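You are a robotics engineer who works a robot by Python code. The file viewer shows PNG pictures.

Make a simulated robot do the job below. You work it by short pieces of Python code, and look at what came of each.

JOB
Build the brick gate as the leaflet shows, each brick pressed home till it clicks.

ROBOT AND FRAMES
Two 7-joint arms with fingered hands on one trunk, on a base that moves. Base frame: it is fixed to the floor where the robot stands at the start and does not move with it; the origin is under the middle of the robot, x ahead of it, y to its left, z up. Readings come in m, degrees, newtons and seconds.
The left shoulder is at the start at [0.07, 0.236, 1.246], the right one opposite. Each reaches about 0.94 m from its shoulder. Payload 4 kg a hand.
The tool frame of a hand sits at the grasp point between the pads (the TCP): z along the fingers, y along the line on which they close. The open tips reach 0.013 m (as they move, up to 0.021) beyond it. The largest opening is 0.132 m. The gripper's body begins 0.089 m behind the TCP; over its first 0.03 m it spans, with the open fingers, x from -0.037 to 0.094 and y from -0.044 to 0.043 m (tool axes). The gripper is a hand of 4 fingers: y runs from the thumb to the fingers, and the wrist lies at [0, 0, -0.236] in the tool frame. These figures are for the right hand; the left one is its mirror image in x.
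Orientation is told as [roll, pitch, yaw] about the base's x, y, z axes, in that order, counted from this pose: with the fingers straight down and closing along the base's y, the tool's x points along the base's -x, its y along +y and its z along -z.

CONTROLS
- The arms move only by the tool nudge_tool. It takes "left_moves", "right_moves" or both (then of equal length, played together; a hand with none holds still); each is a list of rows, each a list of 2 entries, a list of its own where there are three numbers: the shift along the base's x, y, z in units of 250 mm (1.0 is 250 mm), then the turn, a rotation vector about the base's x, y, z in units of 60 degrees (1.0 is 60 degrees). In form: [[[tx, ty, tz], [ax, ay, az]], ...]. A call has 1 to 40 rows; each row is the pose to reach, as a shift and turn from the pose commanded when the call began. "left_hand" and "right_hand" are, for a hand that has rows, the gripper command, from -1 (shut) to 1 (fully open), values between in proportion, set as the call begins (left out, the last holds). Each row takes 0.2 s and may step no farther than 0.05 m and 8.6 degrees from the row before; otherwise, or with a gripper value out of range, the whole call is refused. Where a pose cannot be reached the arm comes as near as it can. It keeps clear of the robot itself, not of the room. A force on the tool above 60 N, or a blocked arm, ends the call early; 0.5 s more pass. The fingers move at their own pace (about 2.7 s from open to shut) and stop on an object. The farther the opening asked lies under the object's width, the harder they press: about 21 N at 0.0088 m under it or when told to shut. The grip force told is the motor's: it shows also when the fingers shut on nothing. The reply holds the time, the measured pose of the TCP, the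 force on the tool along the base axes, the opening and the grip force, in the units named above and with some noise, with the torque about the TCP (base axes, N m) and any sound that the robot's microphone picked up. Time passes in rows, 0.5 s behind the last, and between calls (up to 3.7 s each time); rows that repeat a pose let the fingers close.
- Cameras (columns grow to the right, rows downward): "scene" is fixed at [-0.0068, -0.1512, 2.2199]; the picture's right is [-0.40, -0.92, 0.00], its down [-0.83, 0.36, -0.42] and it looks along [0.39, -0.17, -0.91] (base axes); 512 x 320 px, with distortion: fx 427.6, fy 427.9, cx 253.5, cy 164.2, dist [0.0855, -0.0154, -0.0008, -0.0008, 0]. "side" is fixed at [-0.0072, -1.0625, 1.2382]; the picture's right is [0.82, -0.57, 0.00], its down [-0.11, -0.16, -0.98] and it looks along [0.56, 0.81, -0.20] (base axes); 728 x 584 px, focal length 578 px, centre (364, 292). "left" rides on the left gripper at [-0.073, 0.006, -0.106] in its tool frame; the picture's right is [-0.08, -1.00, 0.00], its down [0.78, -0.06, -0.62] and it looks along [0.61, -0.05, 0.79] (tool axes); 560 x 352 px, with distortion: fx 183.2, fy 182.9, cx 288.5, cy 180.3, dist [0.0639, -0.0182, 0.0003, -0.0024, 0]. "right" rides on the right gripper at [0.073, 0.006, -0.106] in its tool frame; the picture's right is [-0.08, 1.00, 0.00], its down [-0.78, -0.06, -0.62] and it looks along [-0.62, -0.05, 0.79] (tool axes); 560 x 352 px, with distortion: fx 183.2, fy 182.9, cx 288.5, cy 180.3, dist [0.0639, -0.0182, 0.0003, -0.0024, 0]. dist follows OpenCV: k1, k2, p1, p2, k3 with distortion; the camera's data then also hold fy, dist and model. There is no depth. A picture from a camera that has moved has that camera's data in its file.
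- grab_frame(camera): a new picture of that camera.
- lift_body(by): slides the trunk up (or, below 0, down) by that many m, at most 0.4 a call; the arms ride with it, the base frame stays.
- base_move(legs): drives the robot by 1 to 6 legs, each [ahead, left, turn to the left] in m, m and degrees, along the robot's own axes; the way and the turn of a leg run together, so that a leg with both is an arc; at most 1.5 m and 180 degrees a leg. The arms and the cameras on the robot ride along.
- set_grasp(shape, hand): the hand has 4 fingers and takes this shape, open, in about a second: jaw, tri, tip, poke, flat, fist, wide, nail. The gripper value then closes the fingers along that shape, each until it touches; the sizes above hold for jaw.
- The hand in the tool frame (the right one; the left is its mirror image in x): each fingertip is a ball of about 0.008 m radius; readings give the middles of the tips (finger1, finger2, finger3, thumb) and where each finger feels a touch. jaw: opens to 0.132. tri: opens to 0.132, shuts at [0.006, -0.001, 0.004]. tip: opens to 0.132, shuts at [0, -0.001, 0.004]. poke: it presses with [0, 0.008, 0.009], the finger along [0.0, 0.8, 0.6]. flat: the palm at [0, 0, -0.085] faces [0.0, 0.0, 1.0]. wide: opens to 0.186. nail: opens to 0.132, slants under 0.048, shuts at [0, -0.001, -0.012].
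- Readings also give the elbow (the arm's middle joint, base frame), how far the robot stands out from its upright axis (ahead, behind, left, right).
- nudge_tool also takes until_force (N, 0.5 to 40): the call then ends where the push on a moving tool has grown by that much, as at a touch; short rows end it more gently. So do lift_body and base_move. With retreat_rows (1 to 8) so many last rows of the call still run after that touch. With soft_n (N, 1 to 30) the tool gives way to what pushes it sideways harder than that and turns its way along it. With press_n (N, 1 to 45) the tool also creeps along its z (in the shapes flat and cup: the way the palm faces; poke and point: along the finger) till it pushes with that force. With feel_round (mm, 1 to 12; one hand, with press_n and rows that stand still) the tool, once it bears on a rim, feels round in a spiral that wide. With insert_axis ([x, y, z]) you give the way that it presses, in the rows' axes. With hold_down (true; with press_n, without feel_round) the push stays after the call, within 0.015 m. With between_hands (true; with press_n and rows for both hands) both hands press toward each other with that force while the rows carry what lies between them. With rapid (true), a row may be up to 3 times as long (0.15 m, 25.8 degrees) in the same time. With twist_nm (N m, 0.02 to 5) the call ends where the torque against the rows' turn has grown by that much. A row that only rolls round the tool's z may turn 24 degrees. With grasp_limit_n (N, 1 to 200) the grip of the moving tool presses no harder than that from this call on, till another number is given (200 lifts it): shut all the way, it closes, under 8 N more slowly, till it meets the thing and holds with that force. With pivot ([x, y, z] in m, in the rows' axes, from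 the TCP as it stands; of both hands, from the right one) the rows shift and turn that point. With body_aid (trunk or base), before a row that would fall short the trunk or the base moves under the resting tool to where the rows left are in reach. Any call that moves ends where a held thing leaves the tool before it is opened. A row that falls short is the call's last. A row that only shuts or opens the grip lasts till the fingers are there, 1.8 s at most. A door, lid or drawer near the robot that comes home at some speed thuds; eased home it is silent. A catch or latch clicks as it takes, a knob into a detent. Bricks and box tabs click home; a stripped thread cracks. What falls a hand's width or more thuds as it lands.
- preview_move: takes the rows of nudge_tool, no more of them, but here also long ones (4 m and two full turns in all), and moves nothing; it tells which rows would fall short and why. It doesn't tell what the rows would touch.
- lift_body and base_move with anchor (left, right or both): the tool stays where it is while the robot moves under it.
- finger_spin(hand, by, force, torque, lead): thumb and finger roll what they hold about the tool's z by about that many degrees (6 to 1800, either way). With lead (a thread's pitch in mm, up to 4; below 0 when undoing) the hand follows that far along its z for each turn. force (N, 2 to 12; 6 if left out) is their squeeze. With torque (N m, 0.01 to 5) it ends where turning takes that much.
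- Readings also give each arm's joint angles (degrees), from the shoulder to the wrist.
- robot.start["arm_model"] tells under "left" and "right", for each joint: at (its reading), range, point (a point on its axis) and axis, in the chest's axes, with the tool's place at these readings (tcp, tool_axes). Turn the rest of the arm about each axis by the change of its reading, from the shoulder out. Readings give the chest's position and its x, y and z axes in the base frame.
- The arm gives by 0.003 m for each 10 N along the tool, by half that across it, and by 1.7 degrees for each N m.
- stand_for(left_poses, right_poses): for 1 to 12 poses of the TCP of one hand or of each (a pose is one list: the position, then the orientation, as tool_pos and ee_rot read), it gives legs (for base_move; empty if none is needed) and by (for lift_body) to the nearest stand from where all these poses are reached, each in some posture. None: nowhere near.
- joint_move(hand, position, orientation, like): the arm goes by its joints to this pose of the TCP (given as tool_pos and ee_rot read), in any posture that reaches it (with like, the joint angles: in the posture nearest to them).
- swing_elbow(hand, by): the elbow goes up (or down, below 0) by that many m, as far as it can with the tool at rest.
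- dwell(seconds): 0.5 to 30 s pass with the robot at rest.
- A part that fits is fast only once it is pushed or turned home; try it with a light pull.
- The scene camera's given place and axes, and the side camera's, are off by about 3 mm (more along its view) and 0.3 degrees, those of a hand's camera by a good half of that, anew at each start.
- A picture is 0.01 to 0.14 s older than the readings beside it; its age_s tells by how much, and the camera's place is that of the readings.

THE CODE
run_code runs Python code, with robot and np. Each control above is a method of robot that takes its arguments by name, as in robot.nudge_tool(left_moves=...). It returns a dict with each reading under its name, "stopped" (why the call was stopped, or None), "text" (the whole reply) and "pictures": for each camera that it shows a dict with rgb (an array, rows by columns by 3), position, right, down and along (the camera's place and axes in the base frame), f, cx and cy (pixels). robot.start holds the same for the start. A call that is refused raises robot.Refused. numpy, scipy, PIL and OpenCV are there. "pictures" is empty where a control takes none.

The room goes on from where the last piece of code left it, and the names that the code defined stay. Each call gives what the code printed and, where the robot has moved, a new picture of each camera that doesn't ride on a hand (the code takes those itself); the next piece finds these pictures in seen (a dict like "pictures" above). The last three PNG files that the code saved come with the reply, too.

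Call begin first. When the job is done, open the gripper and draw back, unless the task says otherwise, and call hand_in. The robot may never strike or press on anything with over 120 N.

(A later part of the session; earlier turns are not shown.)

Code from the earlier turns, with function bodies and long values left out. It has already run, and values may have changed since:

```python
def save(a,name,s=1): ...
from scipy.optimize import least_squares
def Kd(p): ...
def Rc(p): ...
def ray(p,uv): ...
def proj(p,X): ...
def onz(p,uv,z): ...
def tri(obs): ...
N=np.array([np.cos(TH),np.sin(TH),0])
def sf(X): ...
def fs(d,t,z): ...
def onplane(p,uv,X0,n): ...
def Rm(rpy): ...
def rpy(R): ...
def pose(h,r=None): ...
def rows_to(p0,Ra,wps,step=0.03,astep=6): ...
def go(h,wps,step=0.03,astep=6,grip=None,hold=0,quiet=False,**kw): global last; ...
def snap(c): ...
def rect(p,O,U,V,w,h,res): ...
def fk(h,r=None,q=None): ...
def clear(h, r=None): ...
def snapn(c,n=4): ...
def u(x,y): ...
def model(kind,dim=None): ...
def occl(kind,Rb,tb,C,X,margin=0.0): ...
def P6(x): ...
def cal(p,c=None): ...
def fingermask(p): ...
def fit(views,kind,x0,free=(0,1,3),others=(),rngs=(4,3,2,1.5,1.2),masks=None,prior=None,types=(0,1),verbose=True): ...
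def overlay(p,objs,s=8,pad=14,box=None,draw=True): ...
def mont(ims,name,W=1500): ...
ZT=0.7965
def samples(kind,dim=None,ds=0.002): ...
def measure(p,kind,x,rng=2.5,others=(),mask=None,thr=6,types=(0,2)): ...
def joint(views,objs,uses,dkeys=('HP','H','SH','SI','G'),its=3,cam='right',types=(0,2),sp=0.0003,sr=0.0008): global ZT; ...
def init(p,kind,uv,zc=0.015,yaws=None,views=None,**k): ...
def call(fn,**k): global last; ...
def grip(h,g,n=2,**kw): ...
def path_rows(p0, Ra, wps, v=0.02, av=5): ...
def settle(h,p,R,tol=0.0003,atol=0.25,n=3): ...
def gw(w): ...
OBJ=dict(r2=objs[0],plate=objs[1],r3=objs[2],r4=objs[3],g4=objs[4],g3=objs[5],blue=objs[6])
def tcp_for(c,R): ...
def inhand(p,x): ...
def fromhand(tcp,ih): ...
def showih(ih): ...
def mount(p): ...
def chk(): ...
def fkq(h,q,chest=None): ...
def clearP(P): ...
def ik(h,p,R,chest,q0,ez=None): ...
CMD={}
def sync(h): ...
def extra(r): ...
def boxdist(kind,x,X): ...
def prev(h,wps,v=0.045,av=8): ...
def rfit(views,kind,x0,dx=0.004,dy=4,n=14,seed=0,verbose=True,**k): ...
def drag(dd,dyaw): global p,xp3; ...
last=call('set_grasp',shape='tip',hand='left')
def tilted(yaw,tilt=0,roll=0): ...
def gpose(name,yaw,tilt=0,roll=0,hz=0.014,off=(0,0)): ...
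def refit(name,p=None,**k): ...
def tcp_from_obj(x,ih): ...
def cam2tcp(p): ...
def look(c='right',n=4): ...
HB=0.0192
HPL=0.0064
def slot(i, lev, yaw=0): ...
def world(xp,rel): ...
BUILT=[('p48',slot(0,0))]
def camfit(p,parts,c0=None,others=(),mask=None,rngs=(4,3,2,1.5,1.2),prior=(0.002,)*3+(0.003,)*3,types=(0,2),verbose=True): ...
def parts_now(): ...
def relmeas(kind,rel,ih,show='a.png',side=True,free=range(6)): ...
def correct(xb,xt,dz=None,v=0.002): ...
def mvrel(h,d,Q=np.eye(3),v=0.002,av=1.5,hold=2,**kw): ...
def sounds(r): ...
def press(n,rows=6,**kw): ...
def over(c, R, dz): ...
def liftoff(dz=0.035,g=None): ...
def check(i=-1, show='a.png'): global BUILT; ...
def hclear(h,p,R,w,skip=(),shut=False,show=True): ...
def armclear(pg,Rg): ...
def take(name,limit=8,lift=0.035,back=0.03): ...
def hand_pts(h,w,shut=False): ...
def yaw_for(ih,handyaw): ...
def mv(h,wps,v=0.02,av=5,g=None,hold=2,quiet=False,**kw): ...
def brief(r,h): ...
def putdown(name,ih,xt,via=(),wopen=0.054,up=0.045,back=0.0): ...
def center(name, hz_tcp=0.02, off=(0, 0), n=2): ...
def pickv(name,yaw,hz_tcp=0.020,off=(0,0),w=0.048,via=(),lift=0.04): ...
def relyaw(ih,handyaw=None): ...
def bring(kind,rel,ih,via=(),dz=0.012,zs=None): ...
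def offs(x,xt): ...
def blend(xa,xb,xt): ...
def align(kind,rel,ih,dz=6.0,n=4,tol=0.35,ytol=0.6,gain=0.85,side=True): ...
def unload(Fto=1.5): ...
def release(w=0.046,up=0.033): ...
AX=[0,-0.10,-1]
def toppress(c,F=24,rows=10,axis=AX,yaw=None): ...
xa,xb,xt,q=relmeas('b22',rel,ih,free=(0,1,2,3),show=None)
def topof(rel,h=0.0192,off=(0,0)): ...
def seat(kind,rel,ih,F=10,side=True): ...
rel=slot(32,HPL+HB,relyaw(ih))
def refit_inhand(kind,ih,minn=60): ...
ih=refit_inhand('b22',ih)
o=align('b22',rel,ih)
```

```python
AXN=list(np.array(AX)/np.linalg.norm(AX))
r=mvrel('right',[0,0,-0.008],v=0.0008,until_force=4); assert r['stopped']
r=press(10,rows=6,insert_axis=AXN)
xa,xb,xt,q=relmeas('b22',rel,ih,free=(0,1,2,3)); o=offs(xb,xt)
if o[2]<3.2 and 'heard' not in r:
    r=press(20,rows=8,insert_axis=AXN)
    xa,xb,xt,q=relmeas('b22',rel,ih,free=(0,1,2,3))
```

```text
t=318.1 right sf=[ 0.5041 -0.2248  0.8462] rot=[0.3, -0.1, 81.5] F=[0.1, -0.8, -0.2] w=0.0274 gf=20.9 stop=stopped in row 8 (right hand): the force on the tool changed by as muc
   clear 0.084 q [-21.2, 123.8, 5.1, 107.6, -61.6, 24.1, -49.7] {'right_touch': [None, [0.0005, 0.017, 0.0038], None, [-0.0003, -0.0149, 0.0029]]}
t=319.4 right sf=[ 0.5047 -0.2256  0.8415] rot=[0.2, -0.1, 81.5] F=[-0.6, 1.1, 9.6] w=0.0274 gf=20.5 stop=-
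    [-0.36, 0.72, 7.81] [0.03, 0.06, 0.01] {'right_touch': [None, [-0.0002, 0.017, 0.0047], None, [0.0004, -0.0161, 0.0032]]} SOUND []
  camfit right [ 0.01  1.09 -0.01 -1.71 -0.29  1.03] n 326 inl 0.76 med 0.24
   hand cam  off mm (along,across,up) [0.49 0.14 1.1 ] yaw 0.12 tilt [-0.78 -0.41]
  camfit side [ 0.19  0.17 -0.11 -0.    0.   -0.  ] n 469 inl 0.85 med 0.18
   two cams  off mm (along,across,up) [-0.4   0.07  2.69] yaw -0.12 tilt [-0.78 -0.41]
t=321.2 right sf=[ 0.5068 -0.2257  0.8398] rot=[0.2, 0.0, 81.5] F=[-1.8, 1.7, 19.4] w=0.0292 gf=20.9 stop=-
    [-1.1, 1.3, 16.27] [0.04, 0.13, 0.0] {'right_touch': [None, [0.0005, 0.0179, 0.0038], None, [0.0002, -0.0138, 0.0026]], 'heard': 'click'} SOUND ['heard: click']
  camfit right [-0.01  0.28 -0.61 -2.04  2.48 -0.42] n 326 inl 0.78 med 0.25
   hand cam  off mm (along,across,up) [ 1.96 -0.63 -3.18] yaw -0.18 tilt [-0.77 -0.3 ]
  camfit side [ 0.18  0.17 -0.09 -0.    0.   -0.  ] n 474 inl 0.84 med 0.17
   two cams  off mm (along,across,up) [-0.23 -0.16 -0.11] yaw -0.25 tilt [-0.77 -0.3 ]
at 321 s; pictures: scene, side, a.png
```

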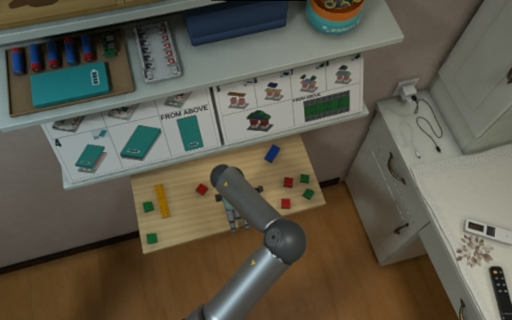

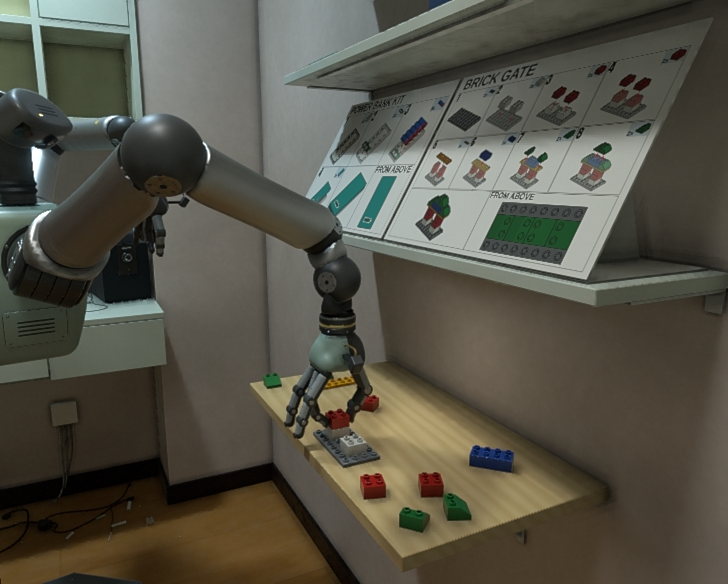

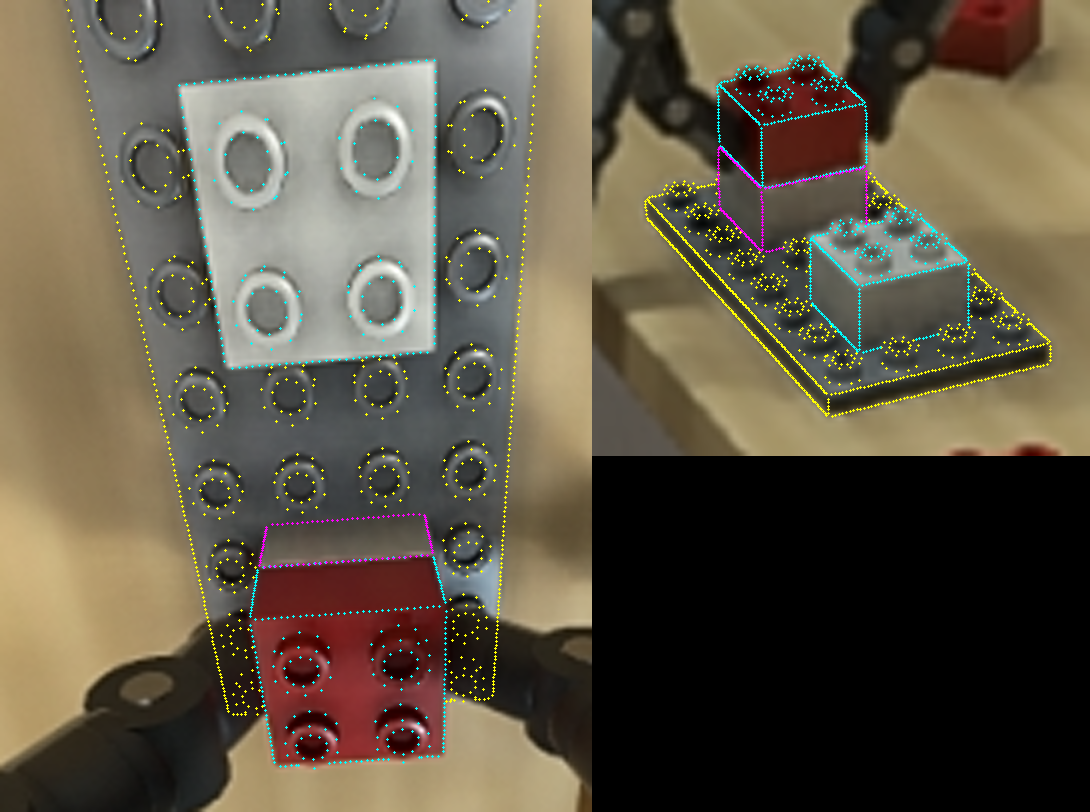

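```python
release(); BUILT.append(('b22',rel)); check(show=None)
def pickv(name,yaw,hz_tcp=0.019,off=(0,0),w=0.048,via=(),lift=0.04,minn=60,hover=0.04):
    pg,Rg=gpose(name,yaw,hz=hz_tcp-0.0043,off=off); o=hclear('right',pg,Rg,w,skip=[name],shut=True); assert min(v for k,v in o.items() if k!='table')>0.004
    mv('right',list(via)+[(pg+[0,0,hover],Rg)],av=7,g=gw(w))
    refit(name,n=14,dx=0.005); pg,Rg=gpose(name,yaw,hz=hz_tcp-0.0043,off=off)
    r=mv('right',[(pg,Rg)],v=0.006,until_force=4,quiet=True); assert not r['stopped']
    center(name,hz_tcp,off)
    r=grip('right',-1,n=4,grasp_limit_n=200); brief(r,'right'); print('   ',r.get('right_touch'))
    p=refit(name,n=20,dx=0.005,dy=2); ih=inhand(p,OBJ[name][1]); showih(ih)
    mvrel('right',[0,0,lift],v=0.01,quiet=True); return refit_inhand(OBJ[name][0],ih,minn)
def seat(kind,rel,ih,F=20,side=True,F0=10):
    o=align(kind,rel,ih,side=side); assert np.abs(o[:2]).max()<0.8 and abs(o[3])<1.2
    r=mvrel('right',[0,0,-0.008],v=0.0008,until_force=4); assert r['stopped']
    r=press(F0,rows=6,insert_axis=AXN); heard='heard' in r
    xa,xb,xt,q=relmeas(kind,rel,ih,free=(0,1,2,3),side=side); o=offs(xb,xt)
    if o[2]<3.3 and not heard and F>F0:
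        r=press(F,rows=8,insert_axis=AXN); heard='heard' in r
        xa,xb,xt,q=relmeas(kind,rel,ih,free=(0,1,2,3),side=side); o=offs(xb,xt)
    print('SEAT',o,heard); return heard
ih=pickv('r3',65,via=[(fs(0.503,-0.225,0.895),tilted(82)),(fs(0.485,-0.39,0.895),tilted(66))],lift=0.05); del OBJ['r3']
rel=slot(-32,HPL+HB,relyaw(ih)); bring('b22',rel,ih)
ok=seat('b22',rel,ih)
```

```text
unloaded F [0.4, 0.6, 2.29]
  camfit right [-0.11 -0.61  1.52 -1.06  2.2  -0.28] n 441 inl 0.85 med 0.18
   hand cam  off mm (along,across,up) [ 0.44 -0.01 -1.48] yaw -0.11 tilt [ 0.08 -0.07]
  camfit side [ 0.05 -0.42 -0.01 -0.01 -0.01 -0.02] n 506 inl 0.85 med 0.15
   two cams  off mm (along,across,up) [-0.19 -0.09  0.02] yaw -0.07 tilt [-0.11 -0.43]
   hand clearance mm [('table', 6), ('r4', 14), ('g4', 49), ('g3', 55)]
t=332.5 right sf=[ 0.4793 -0.4006  0.8574] rot=[0.0, 0.1, 65.5] F=[0.1, 0.3, 0.5] w=0.048 gf=0.1 stop=-
   clear 0.105 q [-10.9, 119.1, -13.8, 86.0, -65.8, 30.0, -63.8] {}
b22 sf [ 0.4782 -0.401   0.7977] yaw 65.02 tilt [0. 0.] n 126 inl 0.94 med 0.15
   moved [-1.5 -0.3  0.  -0.3]
b22 sf [ 0.4798 -0.4026  0.7977] yaw 65.07 tilt [0. 0.] n 118 inl 0.83 med 0.18
   moved [ 1.4 -1.8  0.   0.1]
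   center shift [ 0.5 -1.9  0.2] [ 0.1 -0.  -0.2]
b22 sf [ 0.4799 -0.4022  0.7977] yaw 65.26 tilt [0. 0.] n 114 inl 0.86 med 0.23
   moved [0.2 0.3 0.  0.2]
   center shift [ 0.  -0.   0.2] [ 0.  -0.2  0.5]
t=338.5 right sf=[ 0.4783 -0.4016  0.8165] rot=[0.0, 0.1, 64.7] F=[-0.7, 0.1, -0.3] w=0.0276 gf=20.9 stop=-
    [None, [0.0002, 0.0148, 0.0053], None, [-0.0004, -0.016, 0.0031]]
b22 sf [ 0.4794 -0.4017  0.7977] yaw 65.38 tilt [0. 0.] n 112 inl 0.89 med 0.18
   moved [-0.4  0.6  0.   0.1]
  in hand mm [-0.14  0.02 17.79] euler [ 0.12 -0.09 -0.64]
b22 sf [ 0.4786 -0.401   0.8483] yaw 65.35 tilt [ 0.05 -0.04] n 113 inl 0.92 med 0.22
  in hand mm [-0.16  0.06 17.79] euler [ 0.12 -0.09 -0.57]
   hand clearance mm [('gate', 5), ('table', 32), ('r4', 117), ('g4', 142)]
   arm clearance [(np.float64(0.076), np.float64(0.0), array([-16., 129.,  -8., 100., -55.,  32., -57.])), (np.float64(0.076), np.float64(0.0), array([-20., 112.,  15.,  96., -81.,  20., -67.])), (np.float64(0.076), np.float64(0.01), array([-22., 110.,  19.,  95., -84.,  18., -67.]))]
t=344.9 right sf=[ 0.5042 -0.2879  0.8547] rot=[-0.2, -0.1, 80.7] F=[0.5, 0.2, -0.6] w=0.0276 gf=20.4 stop=-
   clear 0.082 q [-16.4, 122.6, -2.7, 100.4, -62.4, 26.7, -59.7] {'right_touch': [None, [0.0003, 0.0149, 0.0045], None, [0.0009, -0.0156, 0.0028]]}
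  camfit right [-0.06  0.56  0.16 -0.25  0.68  1.09] n 468 inl 0.88 med 0.17
   hand cam  off mm (along,across,up) [ 1.86 -1.86 11.99] yaw -0.33 tilt [-0.28 -0.11]
  camfit side [ 0.05 -0.47 -0.13 -0.   -0.   -0.01] n 518 inl 0.83 med 0.16
   two cams  off mm (along,across,up) [ 2.29 -1.81 11.3 ] yaw -0.17 tilt [-0.28 -0.11]
  => off [ 2.19 -1.84 11.3  -0.25]
  camfit right [-0.92  0.92  0.66 -1.18 -0.16  0.41] n 463 inl 0.93 med 0.17
   hand cam  off mm (along,across,up) [ 0.18 -0.18  5.55] yaw 0.11 tilt [-0.23 -0.29]
  camfit side [ 0.11 -0.44 -0.16  0.    0.   -0.01] n 487 inl 0.85 med 0.15
   two cams  off mm (along,across,up) [ 0.16 -0.17  5.59] yaw -0.02 tilt [-0.23 -0.29]
  => off [ 0.17 -0.17  5.59  0.05]
t=348.9 right sf=[ 0.5022 -0.2895  0.8467] rot=[-0.2, -0.1, 80.7] F=[-0.6, -0.2, -0.4] w=0.0276 gf=21.2 stop=stopped in row 9 (right hand): the force on the tool changed by as muc
   clear 0.086 q [-16.8, 121.9, -3.2, 100.4, -61.9, 25.8, -59.8] {'right_touch': [None, [-0.001, 0.0152, 0.005], None, [-0.0008, -0.0161, 0.003]]}
t=350.3 right sf=[ 0.502  -0.2909  0.8443] rot=[-0.3, 0.0, 80.6] F=[-1.3, -0.1, 9.6] w=0.0287 gf=20.9 stop=-
    [-1.01, -0.22, 7.65] [0.03, 0.04, 0.04] {'right_touch': [None, [0.0, 0.0156, 0.0034], None, [0.0, -0.0163, 0.0028]]} SOUND []
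  camfit right [-0.4   1.64  1.68 -1.73  2.2  -3.63] n 438 inl 0.92 med 0.17
   hand cam  off mm (along,across,up) [0.61 0.05 1.78] yaw -0.05 tilt [-0.34 -0.12]
  camfit side [-0.27 -0.45 -0.15 -0.   -0.02 -0.02] n 468 inl 0.86 med 0.17
   two cams  off mm (along,across,up) [0.06 0.12 2.6 ] yaw 0.18 tilt [-0.34 -0.12]
t=352.1 right sf=[ 0.5028 -0.2908  0.8417] rot=[-0.6, 0.3, 80.7] F=[-1.2, -0.4, 19.6] w=0.0302 gf=20.5 stop=-
    [-1.16, 0.07, 16.11] [0.0, 0.06, 0.05] {'right_touch': [None, [0.0006, 0.0162, 0.0044], None, [0.0002, -0.015, 0.0017]], 'heard': 'click'} SOUND ['heard: click']
  camfit right [-0.21  1.78  1.68 -1.63  2.89 -3.48] n 460 inl 0.93 med 0.17
   hand cam  off mm (along,across,up) [ 1.46 -0.25 -2.16] yaw -0.1 tilt [-0.68  0.08]
  camfit side [-0.29 -0.56 -0.27  0.01 -0.01 -0.  ] n 459 inl 0.81 med 0.19
   two cams  off mm (along,across,up) [-0.04  0.03  0.2 ] yaw -0.03 tilt [-0.68  0.08]
SEAT [-0.0418  0.0257  0.2018 -0.0347] True
at 352 s; pictures: scene, side, b.png, a.png
```

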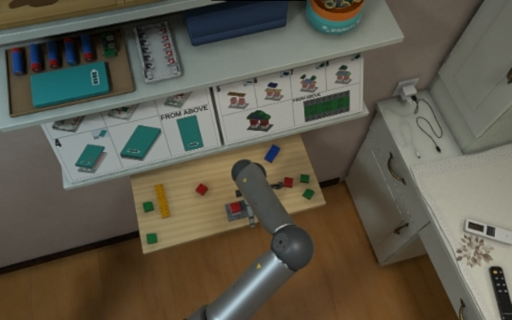

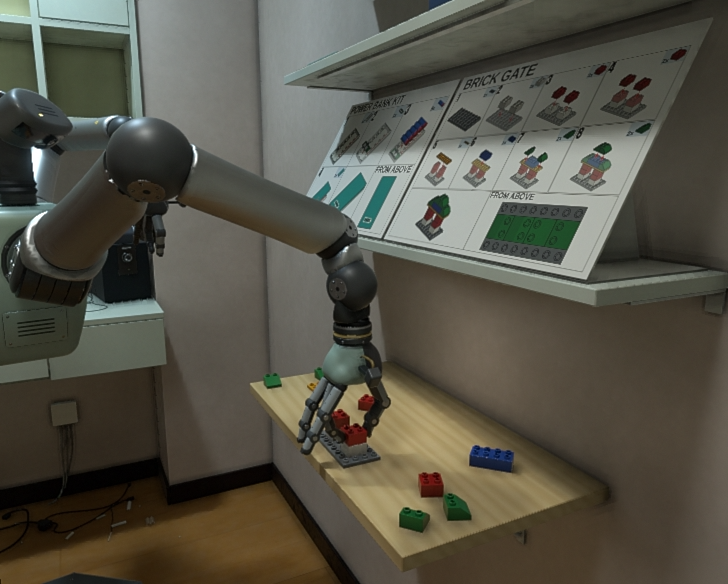

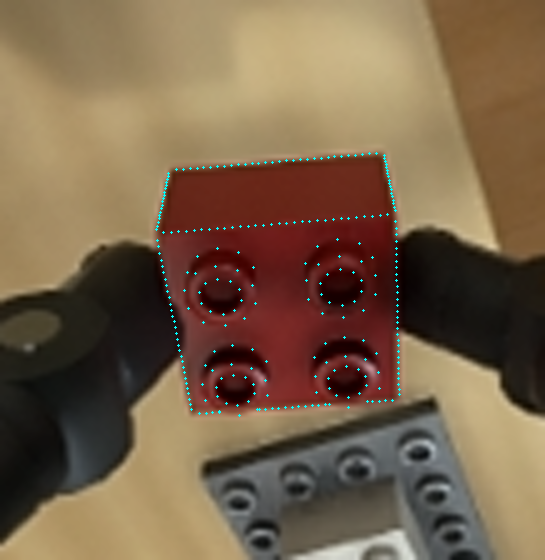

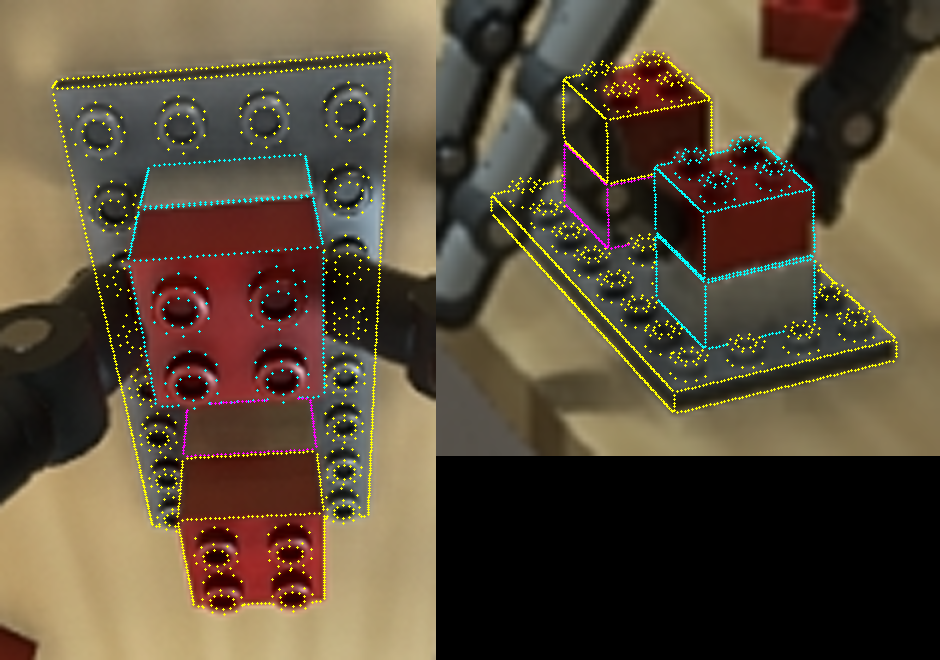

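```python
release(); BUILT.append(('b22',rel)); check(show=None)
def armclear(pg,Rg):
    q0=np.array(last['right_joint angles']); ch=np.array(last['chest position']); o=[]
    for ez in (0.2,0.13,0.07):
        qq=q0.copy(); qq[6]=np.clip(30-((rpy(Rg)[2]+100)%360-100),-170,170); q,e,P=ik('right',pg,Rg,ch,qq,ez); o.append((float(round(clearP(P),3)),float(round(e,2))))
    print('   arm clearance,ik err',o,q.round(0))
for nme,yw,tl,rl in [('r4',57,0,0),('r4',57,-15,2),('r4',57,-22,2),('r1',122,25,4),('r1',212,22,4),('r1',32,-25,4),('r1',-58,-25,4)]:
    pg,Rg=gpose(nme,yw,tl,rl,hz=0.015); print(nme,rpy(Rg)); hclear('right',pg,Rg,0.05,skip=[nme],shut=True); armclear(pg,Rg); armclear(pg+[0,0,0.03]-0.015*N,Rg)
```

```text
unloaded F [-0.08, 0.69, 2.17]
  camfit right [ 0.38  0.59  0.86 -2.07  4.8  -4.54] n 535 inl 0.89 med 0.17
   hand cam  off mm (along,across,up) [ 0.1   0.19 -0.15] yaw 0.05 tilt [ 0.04 -0.12]
  camfit side [-0.59 -0.55 -0.03 -0.02 -0.05 -0.03] n 508 inl 0.8 med 0.2
   two cams  off mm (along,across,up) [0.24 0.22 0.02] yaw 0.07 tilt [-0.   -0.77]
r4 [ 0.      0.     56.9373]
   hand clearance mm [('table', 6), ('g3', 29), ('g4', 39), ('plate', 43)]
   arm clearance,ik err [(0.06, 0.01), (0.042, 0.0), (0.022, 0.0)] [-57. 116.  33.  52. -78.  27. -73.]
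   arm clearance,ik err [(0.051, 0.0), (0.044, 0.0), (0.037, 0.0)] [-50. 113.  35.  55. -84.  22. -75.]
r4 [  2.     -15.      56.9373]
   hand clearance mm [('table', 4), ('g3', 25), ('g4', 31), ('plate', 52)]
   arm clearance,ik err [(0.082, 0.01), (0.082, 0.0), (0.042, 0.0)] [-57. 119.  15.  44. -64.  57. -73.]
   arm clearance,ik err [(0.072, 0.01), (0.071, 0.0), (0.043, 0.0)] [-57. 117.  26.  39. -81.  51. -87.]
r4 [  2.     -22.      56.9373]
   hand clearance mm [('table', 1), ('g3', 22), ('g4', 27), ('plate', 53)]
   arm clearance,ik err [(0.096, 0.02), (0.096, 0.0), (0.068, 0.0)] [-55. 117.   7.  45. -50.  67. -65.]
   arm clearance,ik err [(0.087, 0.01), (0.087, 0.0), (0.056, 0.0)] [-56. 118.  14.  39. -71.  66. -83.]
r1 [  4.   25.  121.7]
   hand clearance mm [('table', 3), ('gate', 10), ('plate', 15), ('orange', 76)]
   arm clearance,ik err [(0.045, 0.0), (0.036, 0.0), (0.029, 0.0)] [-66. 133.  57. 101. -84.  -9. -70.]
   arm clearance,ik err [(0.052, 0.0), (0.045, 0.0), (0.044, 0.01)] [-58. 133.  52. 106. -84.  -5. -68.]
r1 [   4.    22.  -148.3]
   hand clearance mm [('table', 4), ('gate', 45), ('plate', 73), ('orange', 84)]
   arm clearance,ik err [(0.082, 0.0), (0.078, 0.0), (0.078, 0.01)] [ -36.  118.   19.  107.  -42.    9. -172.]
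   arm clearance,ik err [(0.079, 0.0), (0.078, 0.0), (0.078, 0.02)] [ -29.  115.   19.  110.  -48.   10. -172.]
r1 [  4.  -25.   31.7]
   hand clearance mm [('table', 3), ('gate', 13), ('orange', 42), ('plate', 51)]
   arm clearance,ik err [(0.08, 0.0), (0.075, 0.0), (0.07, 0.0)] [-47. 109.  37. 101. -51.  16.  -2.]
   arm clearance,ik err [(0.073, 0.0), (0.072, 0.0), (0.07, 0.0)] [-41. 106.  37. 104. -57.  16.  -2.]
r1 [  4.  -25.  -58.3]
   hand clearance mm [('table', 3), ('orange', 33), ('plate', 43), ('gate', 43)]
   arm clearance,ik err [(0.07, 0.0), (0.061, 0.0), (0.055, 0.0)] [-66. 125.  59. 107. -80. -15. 108.]
   arm clearance,ik err [(0.074, 0.0), (0.07, 0.0), (0.068, 0.0)] [-62. 123.  60. 111. -84. -13. 109.]
at 360 s; pictures: scene, side
```

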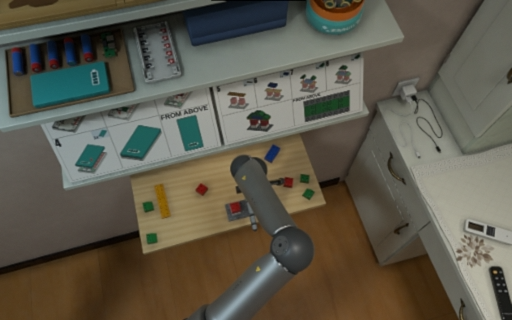

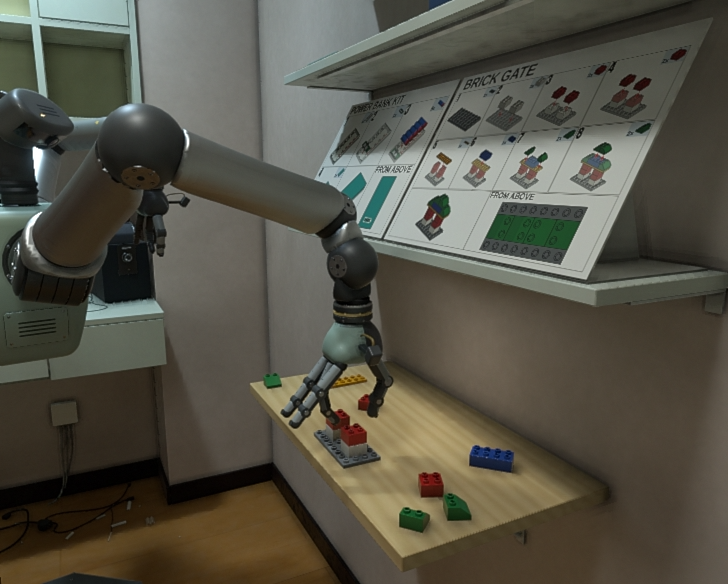

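```python
def replate():
    p=look(); ps=look('side',6); fm=fingermask(p); x=OBJ['plate'][1].copy()
    Xs=[samples(k)[0] for k,_ in BUILT]
    for rg in (4,3,2,1.5):
        parts=[(k,world(x,r)) for k,r in BUILT]
        ms=[(v,i,measure(v,k,y,rg,[o for j,o in enumerate(parts) if j!=i],m)) for v,m in ((p,fm),(ps,None)) for i,(k,y) in enumerate(parts)]
        def res(u):
            y=x+[u[0]*1e-3,u[1]*1e-3,0,u[2],0,0]; o=[]
            for v,i,(idx,uv,nr,w) in ms:
                if len(idx): Rb,tb=P6(world(y,BUILT[i][1])); o.append(((proj(v,Xs[i][idx]@Rb.T+tb)-uv)*nr).sum(1)*w)
            return np.concatenate(o)
        u=least_squares(res,np.zeros(3),loss='cauchy',f_scale=0.5).x; x=x+[u[0]*1e-3,u[1]*1e-3,0,u[2],0,0]
    print('  plate moved',((x-OBJ['plate'][1])[:4]*[1e3,1e3,1e3,1]).round(2),sf(x[:3]),round(x[3],2)); OBJ['plate']=('p48',x)
replate()
def guard(lim=0.052):
    c=clear('right')[0]; assert c>lim,c
def pickt(name,yaw,tilt,roll,via=(),hz=0.015,w=0.052,off=(0,0),limit=10,back=0.03,lift=0.035):
    pg,Rg=gpose(name,yaw,tilt,roll,hz=hz,off=off); o=hclear('right',pg,Rg,w,skip=[name],shut=True); assert min(v for k,v in o.items() if k!='table')>0.004
    mv('right',list(via)+[(pg+[0,0,0.045]-0.04*N,Rg)],av=7,g=gw(w)); guard(0.07)
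    mv('right',[(pg+[0,0,0.028]-0.005*N,Rg)],v=0.008,until_force=8); guard()
    p=refit(name); mont([overlay(p,[OBJ[name]],s=5,pad=50)],'b.png'); pg,Rg=gpose(name,yaw,tilt,roll,hz=hz,off=off)
    mv('right',[(pg+[0,0,0.02],Rg),(pg,Rg)],v=0.005,until_force=5)
    assert pose('right')[0][2]-pg[2]<0.004
    return take2(name,limit,lift,back)
def take2(name,limit=10,lift=0.035,back=0.03):
    r=grip('right',-1,n=4,grasp_limit_n=limit); brief(r,'right'); print('   ',r.get('right_touch'))
    p=look(); refit(name,p,n=16,dx=0.005); ih=inhand(p,OBJ[name][1]); showih(ih)
    tp,Rt=CMD['right']; mv('right',[(tp+[0,0,0.01],Rt),(tp+[0,0,lift]-back*N,Rt)],v=0.008)
    return refit_inhand(OBJ[name][0],ih,35)
ih=pickt('r4',57,-22,2,via=[(fs(0.503,-0.29,0.90),tilted(82)),(fs(0.50,-0.40,0.895),tilted(60,-10,1))])
```

```text
plate moved [ 0.69 -1.47  0.   -0.51] [ 0.5049 -0.2582  0.7977] 80.78
   hand clearance mm [('table', 1), ('g3', 23), ('g4', 27), ('plate', 52)]
t=362.7 right sf=[ 0.5117 -0.4361  0.8625] rot=[2.0, -21.7, 57.2] F=[0.4, -0.7, -0.5] w=0.0513 gf=0.0 stop=-
   clear 0.1 q [-30.3, 116.7, -9.1, 56.9, -58.0, 62.8, -70.0] {}
t=365.0 right sf=[ 0.5473 -0.435   0.8445] rot=[2.0, -21.6, 57.2] F=[0.6, 0.8, 0.4] w=0.0513 gf=0.2 stop=-
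   clear 0.072 q [-44.3, 118.7, -2.2, 50.1, -49.2, 67.5, -63.3] {}
b22 sf [ 0.5549 -0.4339  0.7977] yaw 56.5 tilt [0. 0.] n 108 inl 0.93 med 0.13
   moved [ 1.2 -0.1  0.  -0.4]
t=367.4 right sf=[ 0.5536 -0.4341  0.8169] rot=[2.2, -22.2, 56.5] F=[0.6, -0.1, 0.1] w=0.0513 gf=0.1 stop=-
   clear 0.075 q [-50.1, 117.4, 1.6, 48.7, -44.7, 67.0, -60.0] {'right_touch': [None, None, None, [0.006, -0.0407, 0.0141]]}
t=369.4 right sf=[ 0.554  -0.4338  0.8172] rot=[2.3, -22.1, 56.5] F=[-0.4, 0.4, 0.0] w=0.0287 gf=4.5 stop=-
    [None, [-0.0004, 0.0165, 0.0048], None, [0.0001, -0.0162, 0.0044]]
b22 sf [ 0.5551 -0.4338  0.7977] yaw 56.74 tilt [0. 0.] n 99 inl 0.79 med 0.17
   moved [0.2 0.1 0.  0.2]
  in hand mm [ 4.98 -0.32 17.52] euler [ 2.35 22.19  0.74]
t=371.7 right sf=[ 0.5245 -0.4346  0.8531] rot=[2.3, -22.1, 56.5] F=[0.2, -0.9, 0.1] w=0.0287 gf=4.5 stop=-
   clear 0.092 q [-35.0, 117.0, -7.3, 55.2, -53.4, 64.6, -66.0] {'right_touch': [None, [0.0002, 0.0162, 0.0047], None, [-0.0001, -0.0159, 0.0038]]}
b22 sf [ 0.5259 -0.4314  0.8333] yaw 56.57 tilt [-0.09 -0.01] n 113 inl 0.84 med 0.16
  in hand mm [ 5.08 -0.34 17.48] euler [ 2.38 22.19  0.81]
at 372 s; pictures: scene, side, b.png
```

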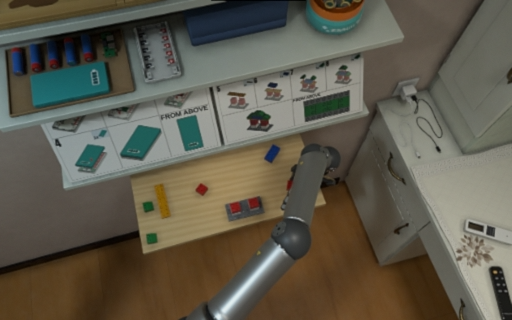

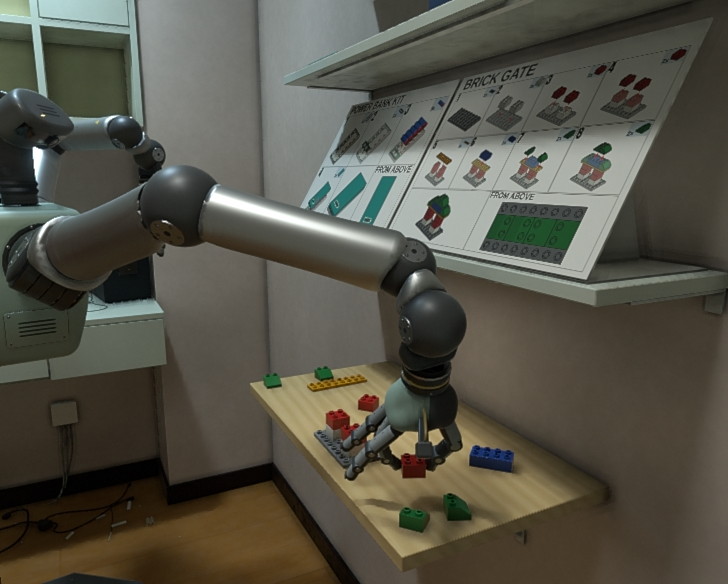

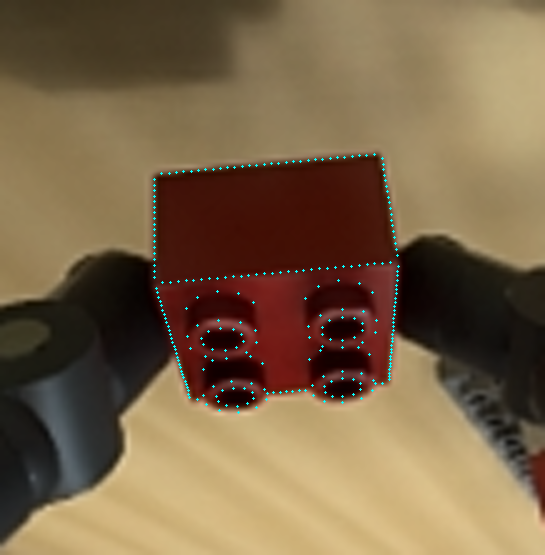

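```python
xt=np.r_[fs(0.495,-0.40,ZT),yaw_for(ih,72),0,0]
putdown('r4',ih,xt)
ih=pickv('r4',72,lift=0.05); del OBJ['r4']
rel=slot(-32,HPL+2*HB,relyaw(ih)); bring('b22',rel,ih)
ok=seat('b22',rel,ih)
```

```text
hand clearance mm [('table', 1), ('g3', 44), ('g4', 45), ('plate', 63)]
t=373.4 right sf=[ 0.4945 -0.4022  0.8503] rot=[2.3, -22.4, 72.1] F=[-0.3, 0.5, 0.3] w=0.0287 gf=4.9 stop=-
   clear 0.097 q [-28.6, 118.7, -12.5, 64.2, -57.0, 63.3, -80.6] {'right_touch': [None, [-0.0008, 0.0166, 0.0047], None, [-0.0004, -0.0158, 0.0042]]}
t=377.2 right sf=[ 0.4958 -0.4025  0.8166] rot=[2.1, -22.4, 72.0] F=[0.1, 0.9, 1.8] w=0.0283 gf=4.9 stop=stopped in row 8 (right hand): the force on the tool changed by as muc
   clear 0.1 q [-32.4, 116.0, -10.0, 64.2, -53.4, 60.7, -78.6] {'right_touch': [None, [-0.0003, 0.0154, 0.0054], None, [0.0021, -0.0189, 0.0064]]}
t=381.4 right sf=[ 0.4952 -0.4009  0.8614] rot=[2.3, -22.2, 71.9] F=[0.5, 0.0, 0.3] w=0.053 gf=0.1 stop=-
   clear 0.096 q [-27.9, 119.9, -13.9, 64.2, -56.4, 64.8, -80.1] {}
   hand clearance mm [('table', 6), ('g3', 57), ('plate', 58), ('gate', 58)]
t=383.2 right sf=[ 0.495  -0.3993  0.8563] rot=[0.0, 0.1, 72.1] F=[-0.4, 0.0, 0.0] w=0.0487 gf=0.0 stop=-
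   clear 0.091 q [-16.1, 122.6, -13.7, 84.5, -60.3, 33.8, -67.7] {}
b22 sf [ 0.4942 -0.4006  0.7977] yaw 71.68 tilt [0. 0.] n 126 inl 0.95 med 0.15
   moved [-0.8 -0.5  0.  -0.4]
b22 sf [ 0.4951 -0.3999  0.7977] yaw 72.03 tilt [0. 0.] n 119 inl 0.85 med 0.21
   moved [0.9 0.6 0.  0.3]
   center shift [ 0.6 -0.7  0.6] [ 0.1 -0.2  0.4]
t=388.1 right sf=[ 0.4931 -0.399   0.8159] rot=[0.2, 0.1, 71.7] F=[-0.4, 0.3, 0.4] w=0.0276 gf=21.0 stop=-
    [None, [0.0002, 0.0149, 0.0056], None, [-0.0001, -0.0159, 0.003]]
b22 sf [ 0.4938 -0.3994  0.7977] yaw 72.72 tilt [0. 0.] n 110 inl 0.66 med 0.27
   moved [-1.2  0.7  0.   0.7]
  in hand mm [ 0.3  -0.   17.96] euler [ 0.15 -0.11 -1.11]
b22 sf [ 0.4941 -0.4015  0.8476] yaw 72.57 tilt [ 0.05 -0.01] n 111 inl 0.64 med 0.3
  in hand mm [ 0.3   0.02 17.96] euler [ 0.15 -0.11 -0.94]
   hand clearance mm [('gate', 5), ('table', 52), ('blue', 151), ('r1', 153)]
   arm clearance,ik err [(0.076, 0.0), (0.076, 0.0), (0.076, 0.01)] [-20. 112.  17.  95. -84.  21. -67.]
t=394.5 right sf=[ 0.5047 -0.2896  0.8721] rot=[-0.1, 0.2, 80.1] F=[-0.7, -0.3, -0.2] w=0.0276 gf=20.9 stop=-
   clear 0.08 q [-14.7, 125.4, -4.3, 100.3, -62.0, 29.5, -59.0] {'right_touch': [None, [-0.0007, 0.0139, 0.0053], None, [-0.0004, -0.0152, 0.0024]]}
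  camfit right [-1.12 -0.05  0.82 -2.12  0.8   2.41] n 464 inl 0.88 med 0.17
   hand cam  off mm (along,across,up) [ 1.01 -1.32 10.83] yaw -0.59 tilt [-0.1  -0.08]
  camfit side [ 0.62 -0.05  0.09  0.    0.01 -0.01] n 576 inl 0.85 med 0.17
   two cams  off mm (along,across,up) [ 0.27 -1.13 12.11] yaw -0.19 tilt [-0.1  -0.08]
  => off [ 0.46 -1.24 12.11 -0.39]
  camfit right [-0.69  0.52  0.63 -1.72 -0.49  2.35] n 453 inl 0.91 med 0.17
   hand cam  off mm (along,across,up) [ 0.   -0.07  5.1 ] yaw -0.42 tilt [-0.1  -0.13]
  camfit side [ 0.66  0.01  0.14  0.    0.01 -0.02] n 558 inl 0.84 med 0.17
   two cams  off mm (along,across,up) [-0.79  0.16  6.41] yaw -0.2 tilt [-0.1  -0.13]
  => off [-0.59  0.02  6.41 -0.31]
  camfit right [-0.9   0.94  0.44 -2.04 -1.03  3.61] n 455 inl 0.9 med 0.17
   hand cam  off mm (along,across,up) [ 0.64 -0.34  4.97] yaw 0.26 tilt [-0.04 -0.19]
  camfit side [ 0.65  0.    0.13  0.    0.01 -0.02] n 556 inl 0.83 med 0.17
   two cams  off mm (along,across,up) [-0.12 -0.14  6.26] yaw 0.36 tilt [-0.04 -0.19]
  => off [ 0.07 -0.26  6.26  0.31]
t=399.7 right sf=[ 0.5034 -0.2894  0.8625] rot=[0.0, 0.1, 80.5] F=[0.3, 1.0, 1.1] w=0.0277 gf=21.4 stop=stopped in row 9 (right hand): the force on the tool changed by as muc
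   clear 0.082 q [-15.4, 124.8, -4.5, 100.5, -61.2, 28.6, -59.2] {'right_touch': [None, [-0.0004, 0.0151, 0.0051], None, [-0.0004, -0.0162, 0.0025]]}
t=401.0 right sf=[ 0.5027 -0.2901  0.8618] rot=[-0.1, 0.2, 80.5] F=[-0.7, -0.7, 10.1] w=0.0281 gf=21.5 stop=-
    [-1.4, -0.04, 7.45] [0.01, 0.05, 0.04] {'right_touch': [None, [0.0003, 0.0153, 0.0045], None, [0.0001, -0.0164, 0.0026]]} SOUND []
  camfit right [ 0.59  1.05 -0.86 -3.33  2.3   0.05] n 479 inl 0.89 med 0.18
   hand cam  off mm (along,across,up) [2.17 0.3  0.1 ] yaw -0.08 tilt [-0.2   0.03]
  camfit side [ 0.46 -0.07 -0.07 -0.01 -0.   -0.01] n 561 inl 0.81 med 0.16
   two cams  off mm (along,across,up) [0.45 0.17 2.24] yaw 0.36 tilt [-0.2   0.03]
t=402.8 right sf=[ 0.5044 -0.2892  0.8566] rot=[-0.2, 0.2, 80.7] F=[-2.3, -1.4, 20.0] w=0.0304 gf=21.2 stop=-
    [-2.45, -0.36, 16.28] [0.01, 0.06, 0.02] {'right_touch': [None, [0.0, 0.0177, 0.0044], None, [-0.0004, -0.0148, 0.0022]], 'heard': 'click'} SOUND ['heard: click']
  camfit right [ 0.47 -0.76  0.6  -0.07  1.71  1.79] n 476 inl 0.91 med 0.17
   hand cam  off mm (along,across,up) [ 2.38  0.06 -3.96] yaw -0.58 tilt [-0.32  0.04]
  camfit side [ 0.43 -0.06 -0.03  0.    0.01 -0.01] n 551 inl 0.78 med 0.17
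   two cams  off mm (along,across,up) [-0.16 -0.15 -0.1 ] yaw -0.03 tilt [-0.32  0.04]
SEAT [-0.1586 -0.1482 -0.104  -0.0322] True
at 403 s; pictures: scene, side, b.png, a.png
```

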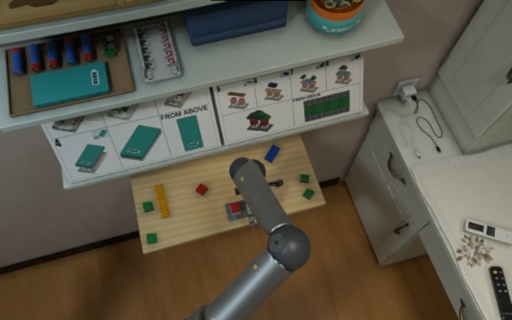

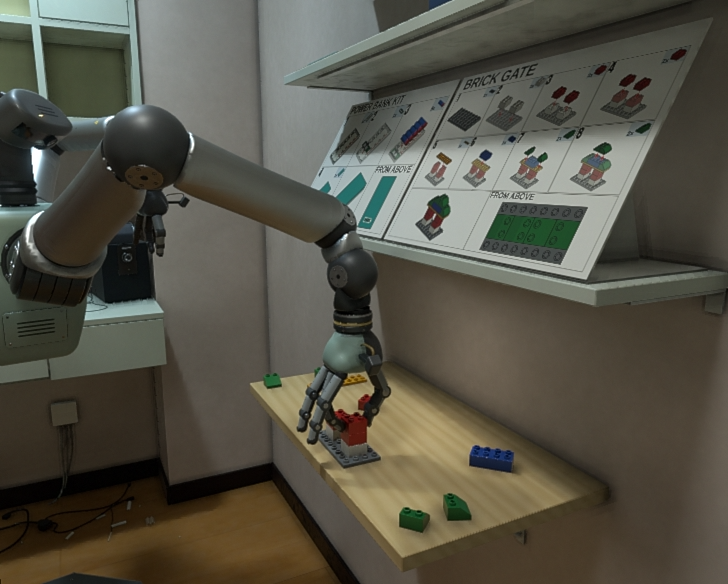

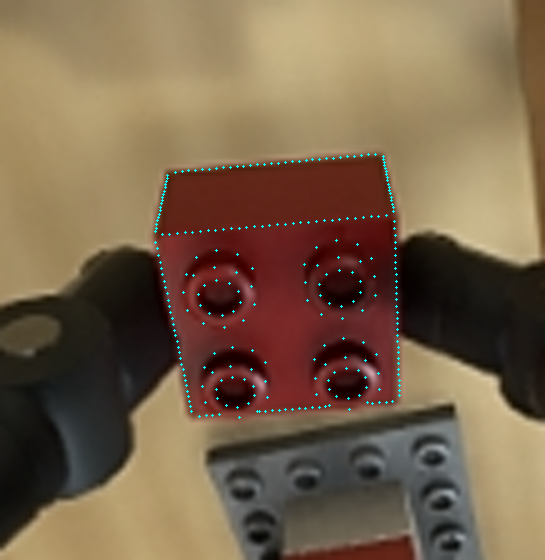

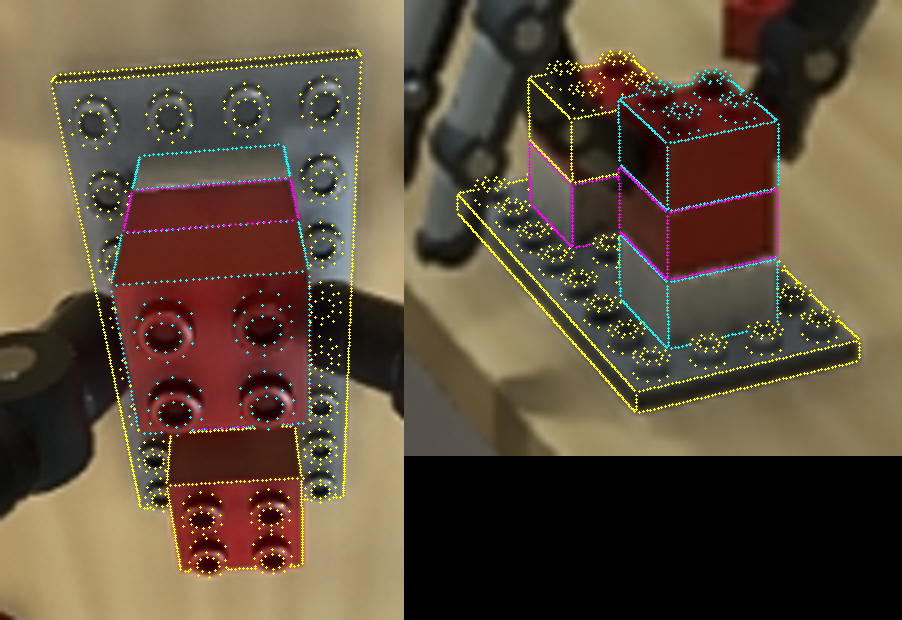

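```python
release(); BUILT.append(('b22',rel)); replate(); check(show=None)
pg,Rg=gpose('r1',-58,-27,4,hz=0.015); armclear(pg,Rg); armclear(pg+[0,0,0.028],Rg)
Rpd=tilted(-20,-27,4); ppd=tcp_for(fs(0.505,-0.09,ZT+0.015),Rpd); armclear(ppd,Rpd); hclear('right',ppd,Rpd,0.054,skip=['r1'],shut=True)
ih=pickt('r1',-58,-27,4,via=[(fs(0.503,-0.29,0.915),tilted(82)),(fs(0.50,-0.15,0.915),tilted(20)),(fs(0.53,-0.12,0.90),tilted(-50,-20,3))])
```

```text
unloaded F [-0.22, 0.49, 2.7]
  plate moved [-0.64 -0.14  0.   -0.14] [ 0.5043 -0.2584  0.7977] 80.64
  camfit right [-0.13 -0.31  0.21 -1.    0.26  1.11] n 560 inl 0.88 med 0.16
   hand cam  off mm (along,across,up) [ 0.02  0.04 -0.29] yaw 0.11 tilt [ 0.05 -0.06]
  camfit side [-0.2  -0.02  0.01 -0.   -0.01 -0.02] n 559 inl 0.8 med 0.16
   two cams  off mm (along,across,up) [ 0.44  0.17 -0.58] yaw 0.33 tilt [ 0.46 -0.75]
   arm clearance,ik err [(0.074, 0.0), (0.066, 0.0), (0.059, 0.0)] [-66. 126.  59. 108. -80. -17. 109.]
   arm clearance,ik err [(0.067, 0.0), (0.062, 0.0), (0.058, 0.0)] [-64. 125.  61. 109. -84. -15. 109.]
   arm clearance,ik err [(0.197, 0.0), (0.196, 0.0), (0.195, 0.0)] [-45. 107.  41. 137. -68. -21.  77.]
   hand clearance mm [('table', 2), ('orange', 14), ('g1', 25), ('plate', 48)]
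   hand clearance mm [('table', 2), ('orange', 32), ('plate', 43), ('gate', 43)]
t=416.5 right sf=[ 0.5694 -0.1308  0.8651] rot=[3.8, -27.1, -58.0] F=[-0.6, -0.1, 0.7] w=0.0518 gf=0.1 stop=-
   clear 0.103 q [-36.1, 136.5, 26.8, 121.4, -65.1, -4.5, 118.9] {}
t=419.2 right sf=[ 0.6052 -0.1315  0.8463] rot=[3.7, -27.1, -58.0] F=[0.9, -0.4, -0.1] w=0.0518 gf=0.1 stop=-
   clear 0.071 q [-43.9, 136.5, 31.3, 113.3, -65.1, -5.8, 114.9] {}
b22 sf [ 0.6125 -0.1318  0.7977] yaw 31.7 tilt [0. 0.] n 116 inl 0.92 med 0.16
   moved [ 1.5 -0.5  0.  -0. ]
t=421.6 right sf=[ 0.613  -0.1311  0.8167] rot=[3.9, -26.9, -58.4] F=[0.6, 0.6, 0.3] w=0.0518 gf=0.0 stop=-
   clear 0.07 q [-48.2, 137.4, 30.8, 111.3, -62.3, -8.0, 115.4] {}
t=423.8 right sf=[ 0.613  -0.1312  0.8166] rot=[3.9, -26.9, -58.4] F=[-0.5, 0.5, 0.3] w=0.0293 gf=9.6 stop=-
    [None, [-0.0001, 0.0161, 0.0038], None, [-0.0004, -0.0162, 0.0027]]
b22 sf [ 0.6149 -0.1322  0.7977] yaw 32.11 tilt [0. 0.] n 111 inl 0.73 med 0.25
   moved [ 2.2 -0.8  0.   0.4]
  in hand mm [ 6.98 -0.91 17.12] euler [-27.     3.64 -90.43]
t=426.1 right sf=[ 0.5827 -0.1303  0.8512] rot=[3.9, -26.9, -58.4] F=[0.1, -1.0, -0.4] w=0.0294 gf=10.1 stop=-
   clear 0.091 q [-40.9, 135.0, 30.7, 118.2, -66.8, -6.1, 117.6] {'right_touch': [None, [0.0003, 0.0157, 0.0042], None, [-0.0008, -0.0156, 0.0039]]}
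b22 sf [ 0.5843 -0.1305  0.8342] yaw 31.41 tilt [ 0.1 -0. ] n 114 inl 0.73 med 0.23
  in hand mm [ 7.07 -0.82 17.08] euler [-26.97   3.92 -89.88]
at 426 s; pictures: scene, side, b.png
```

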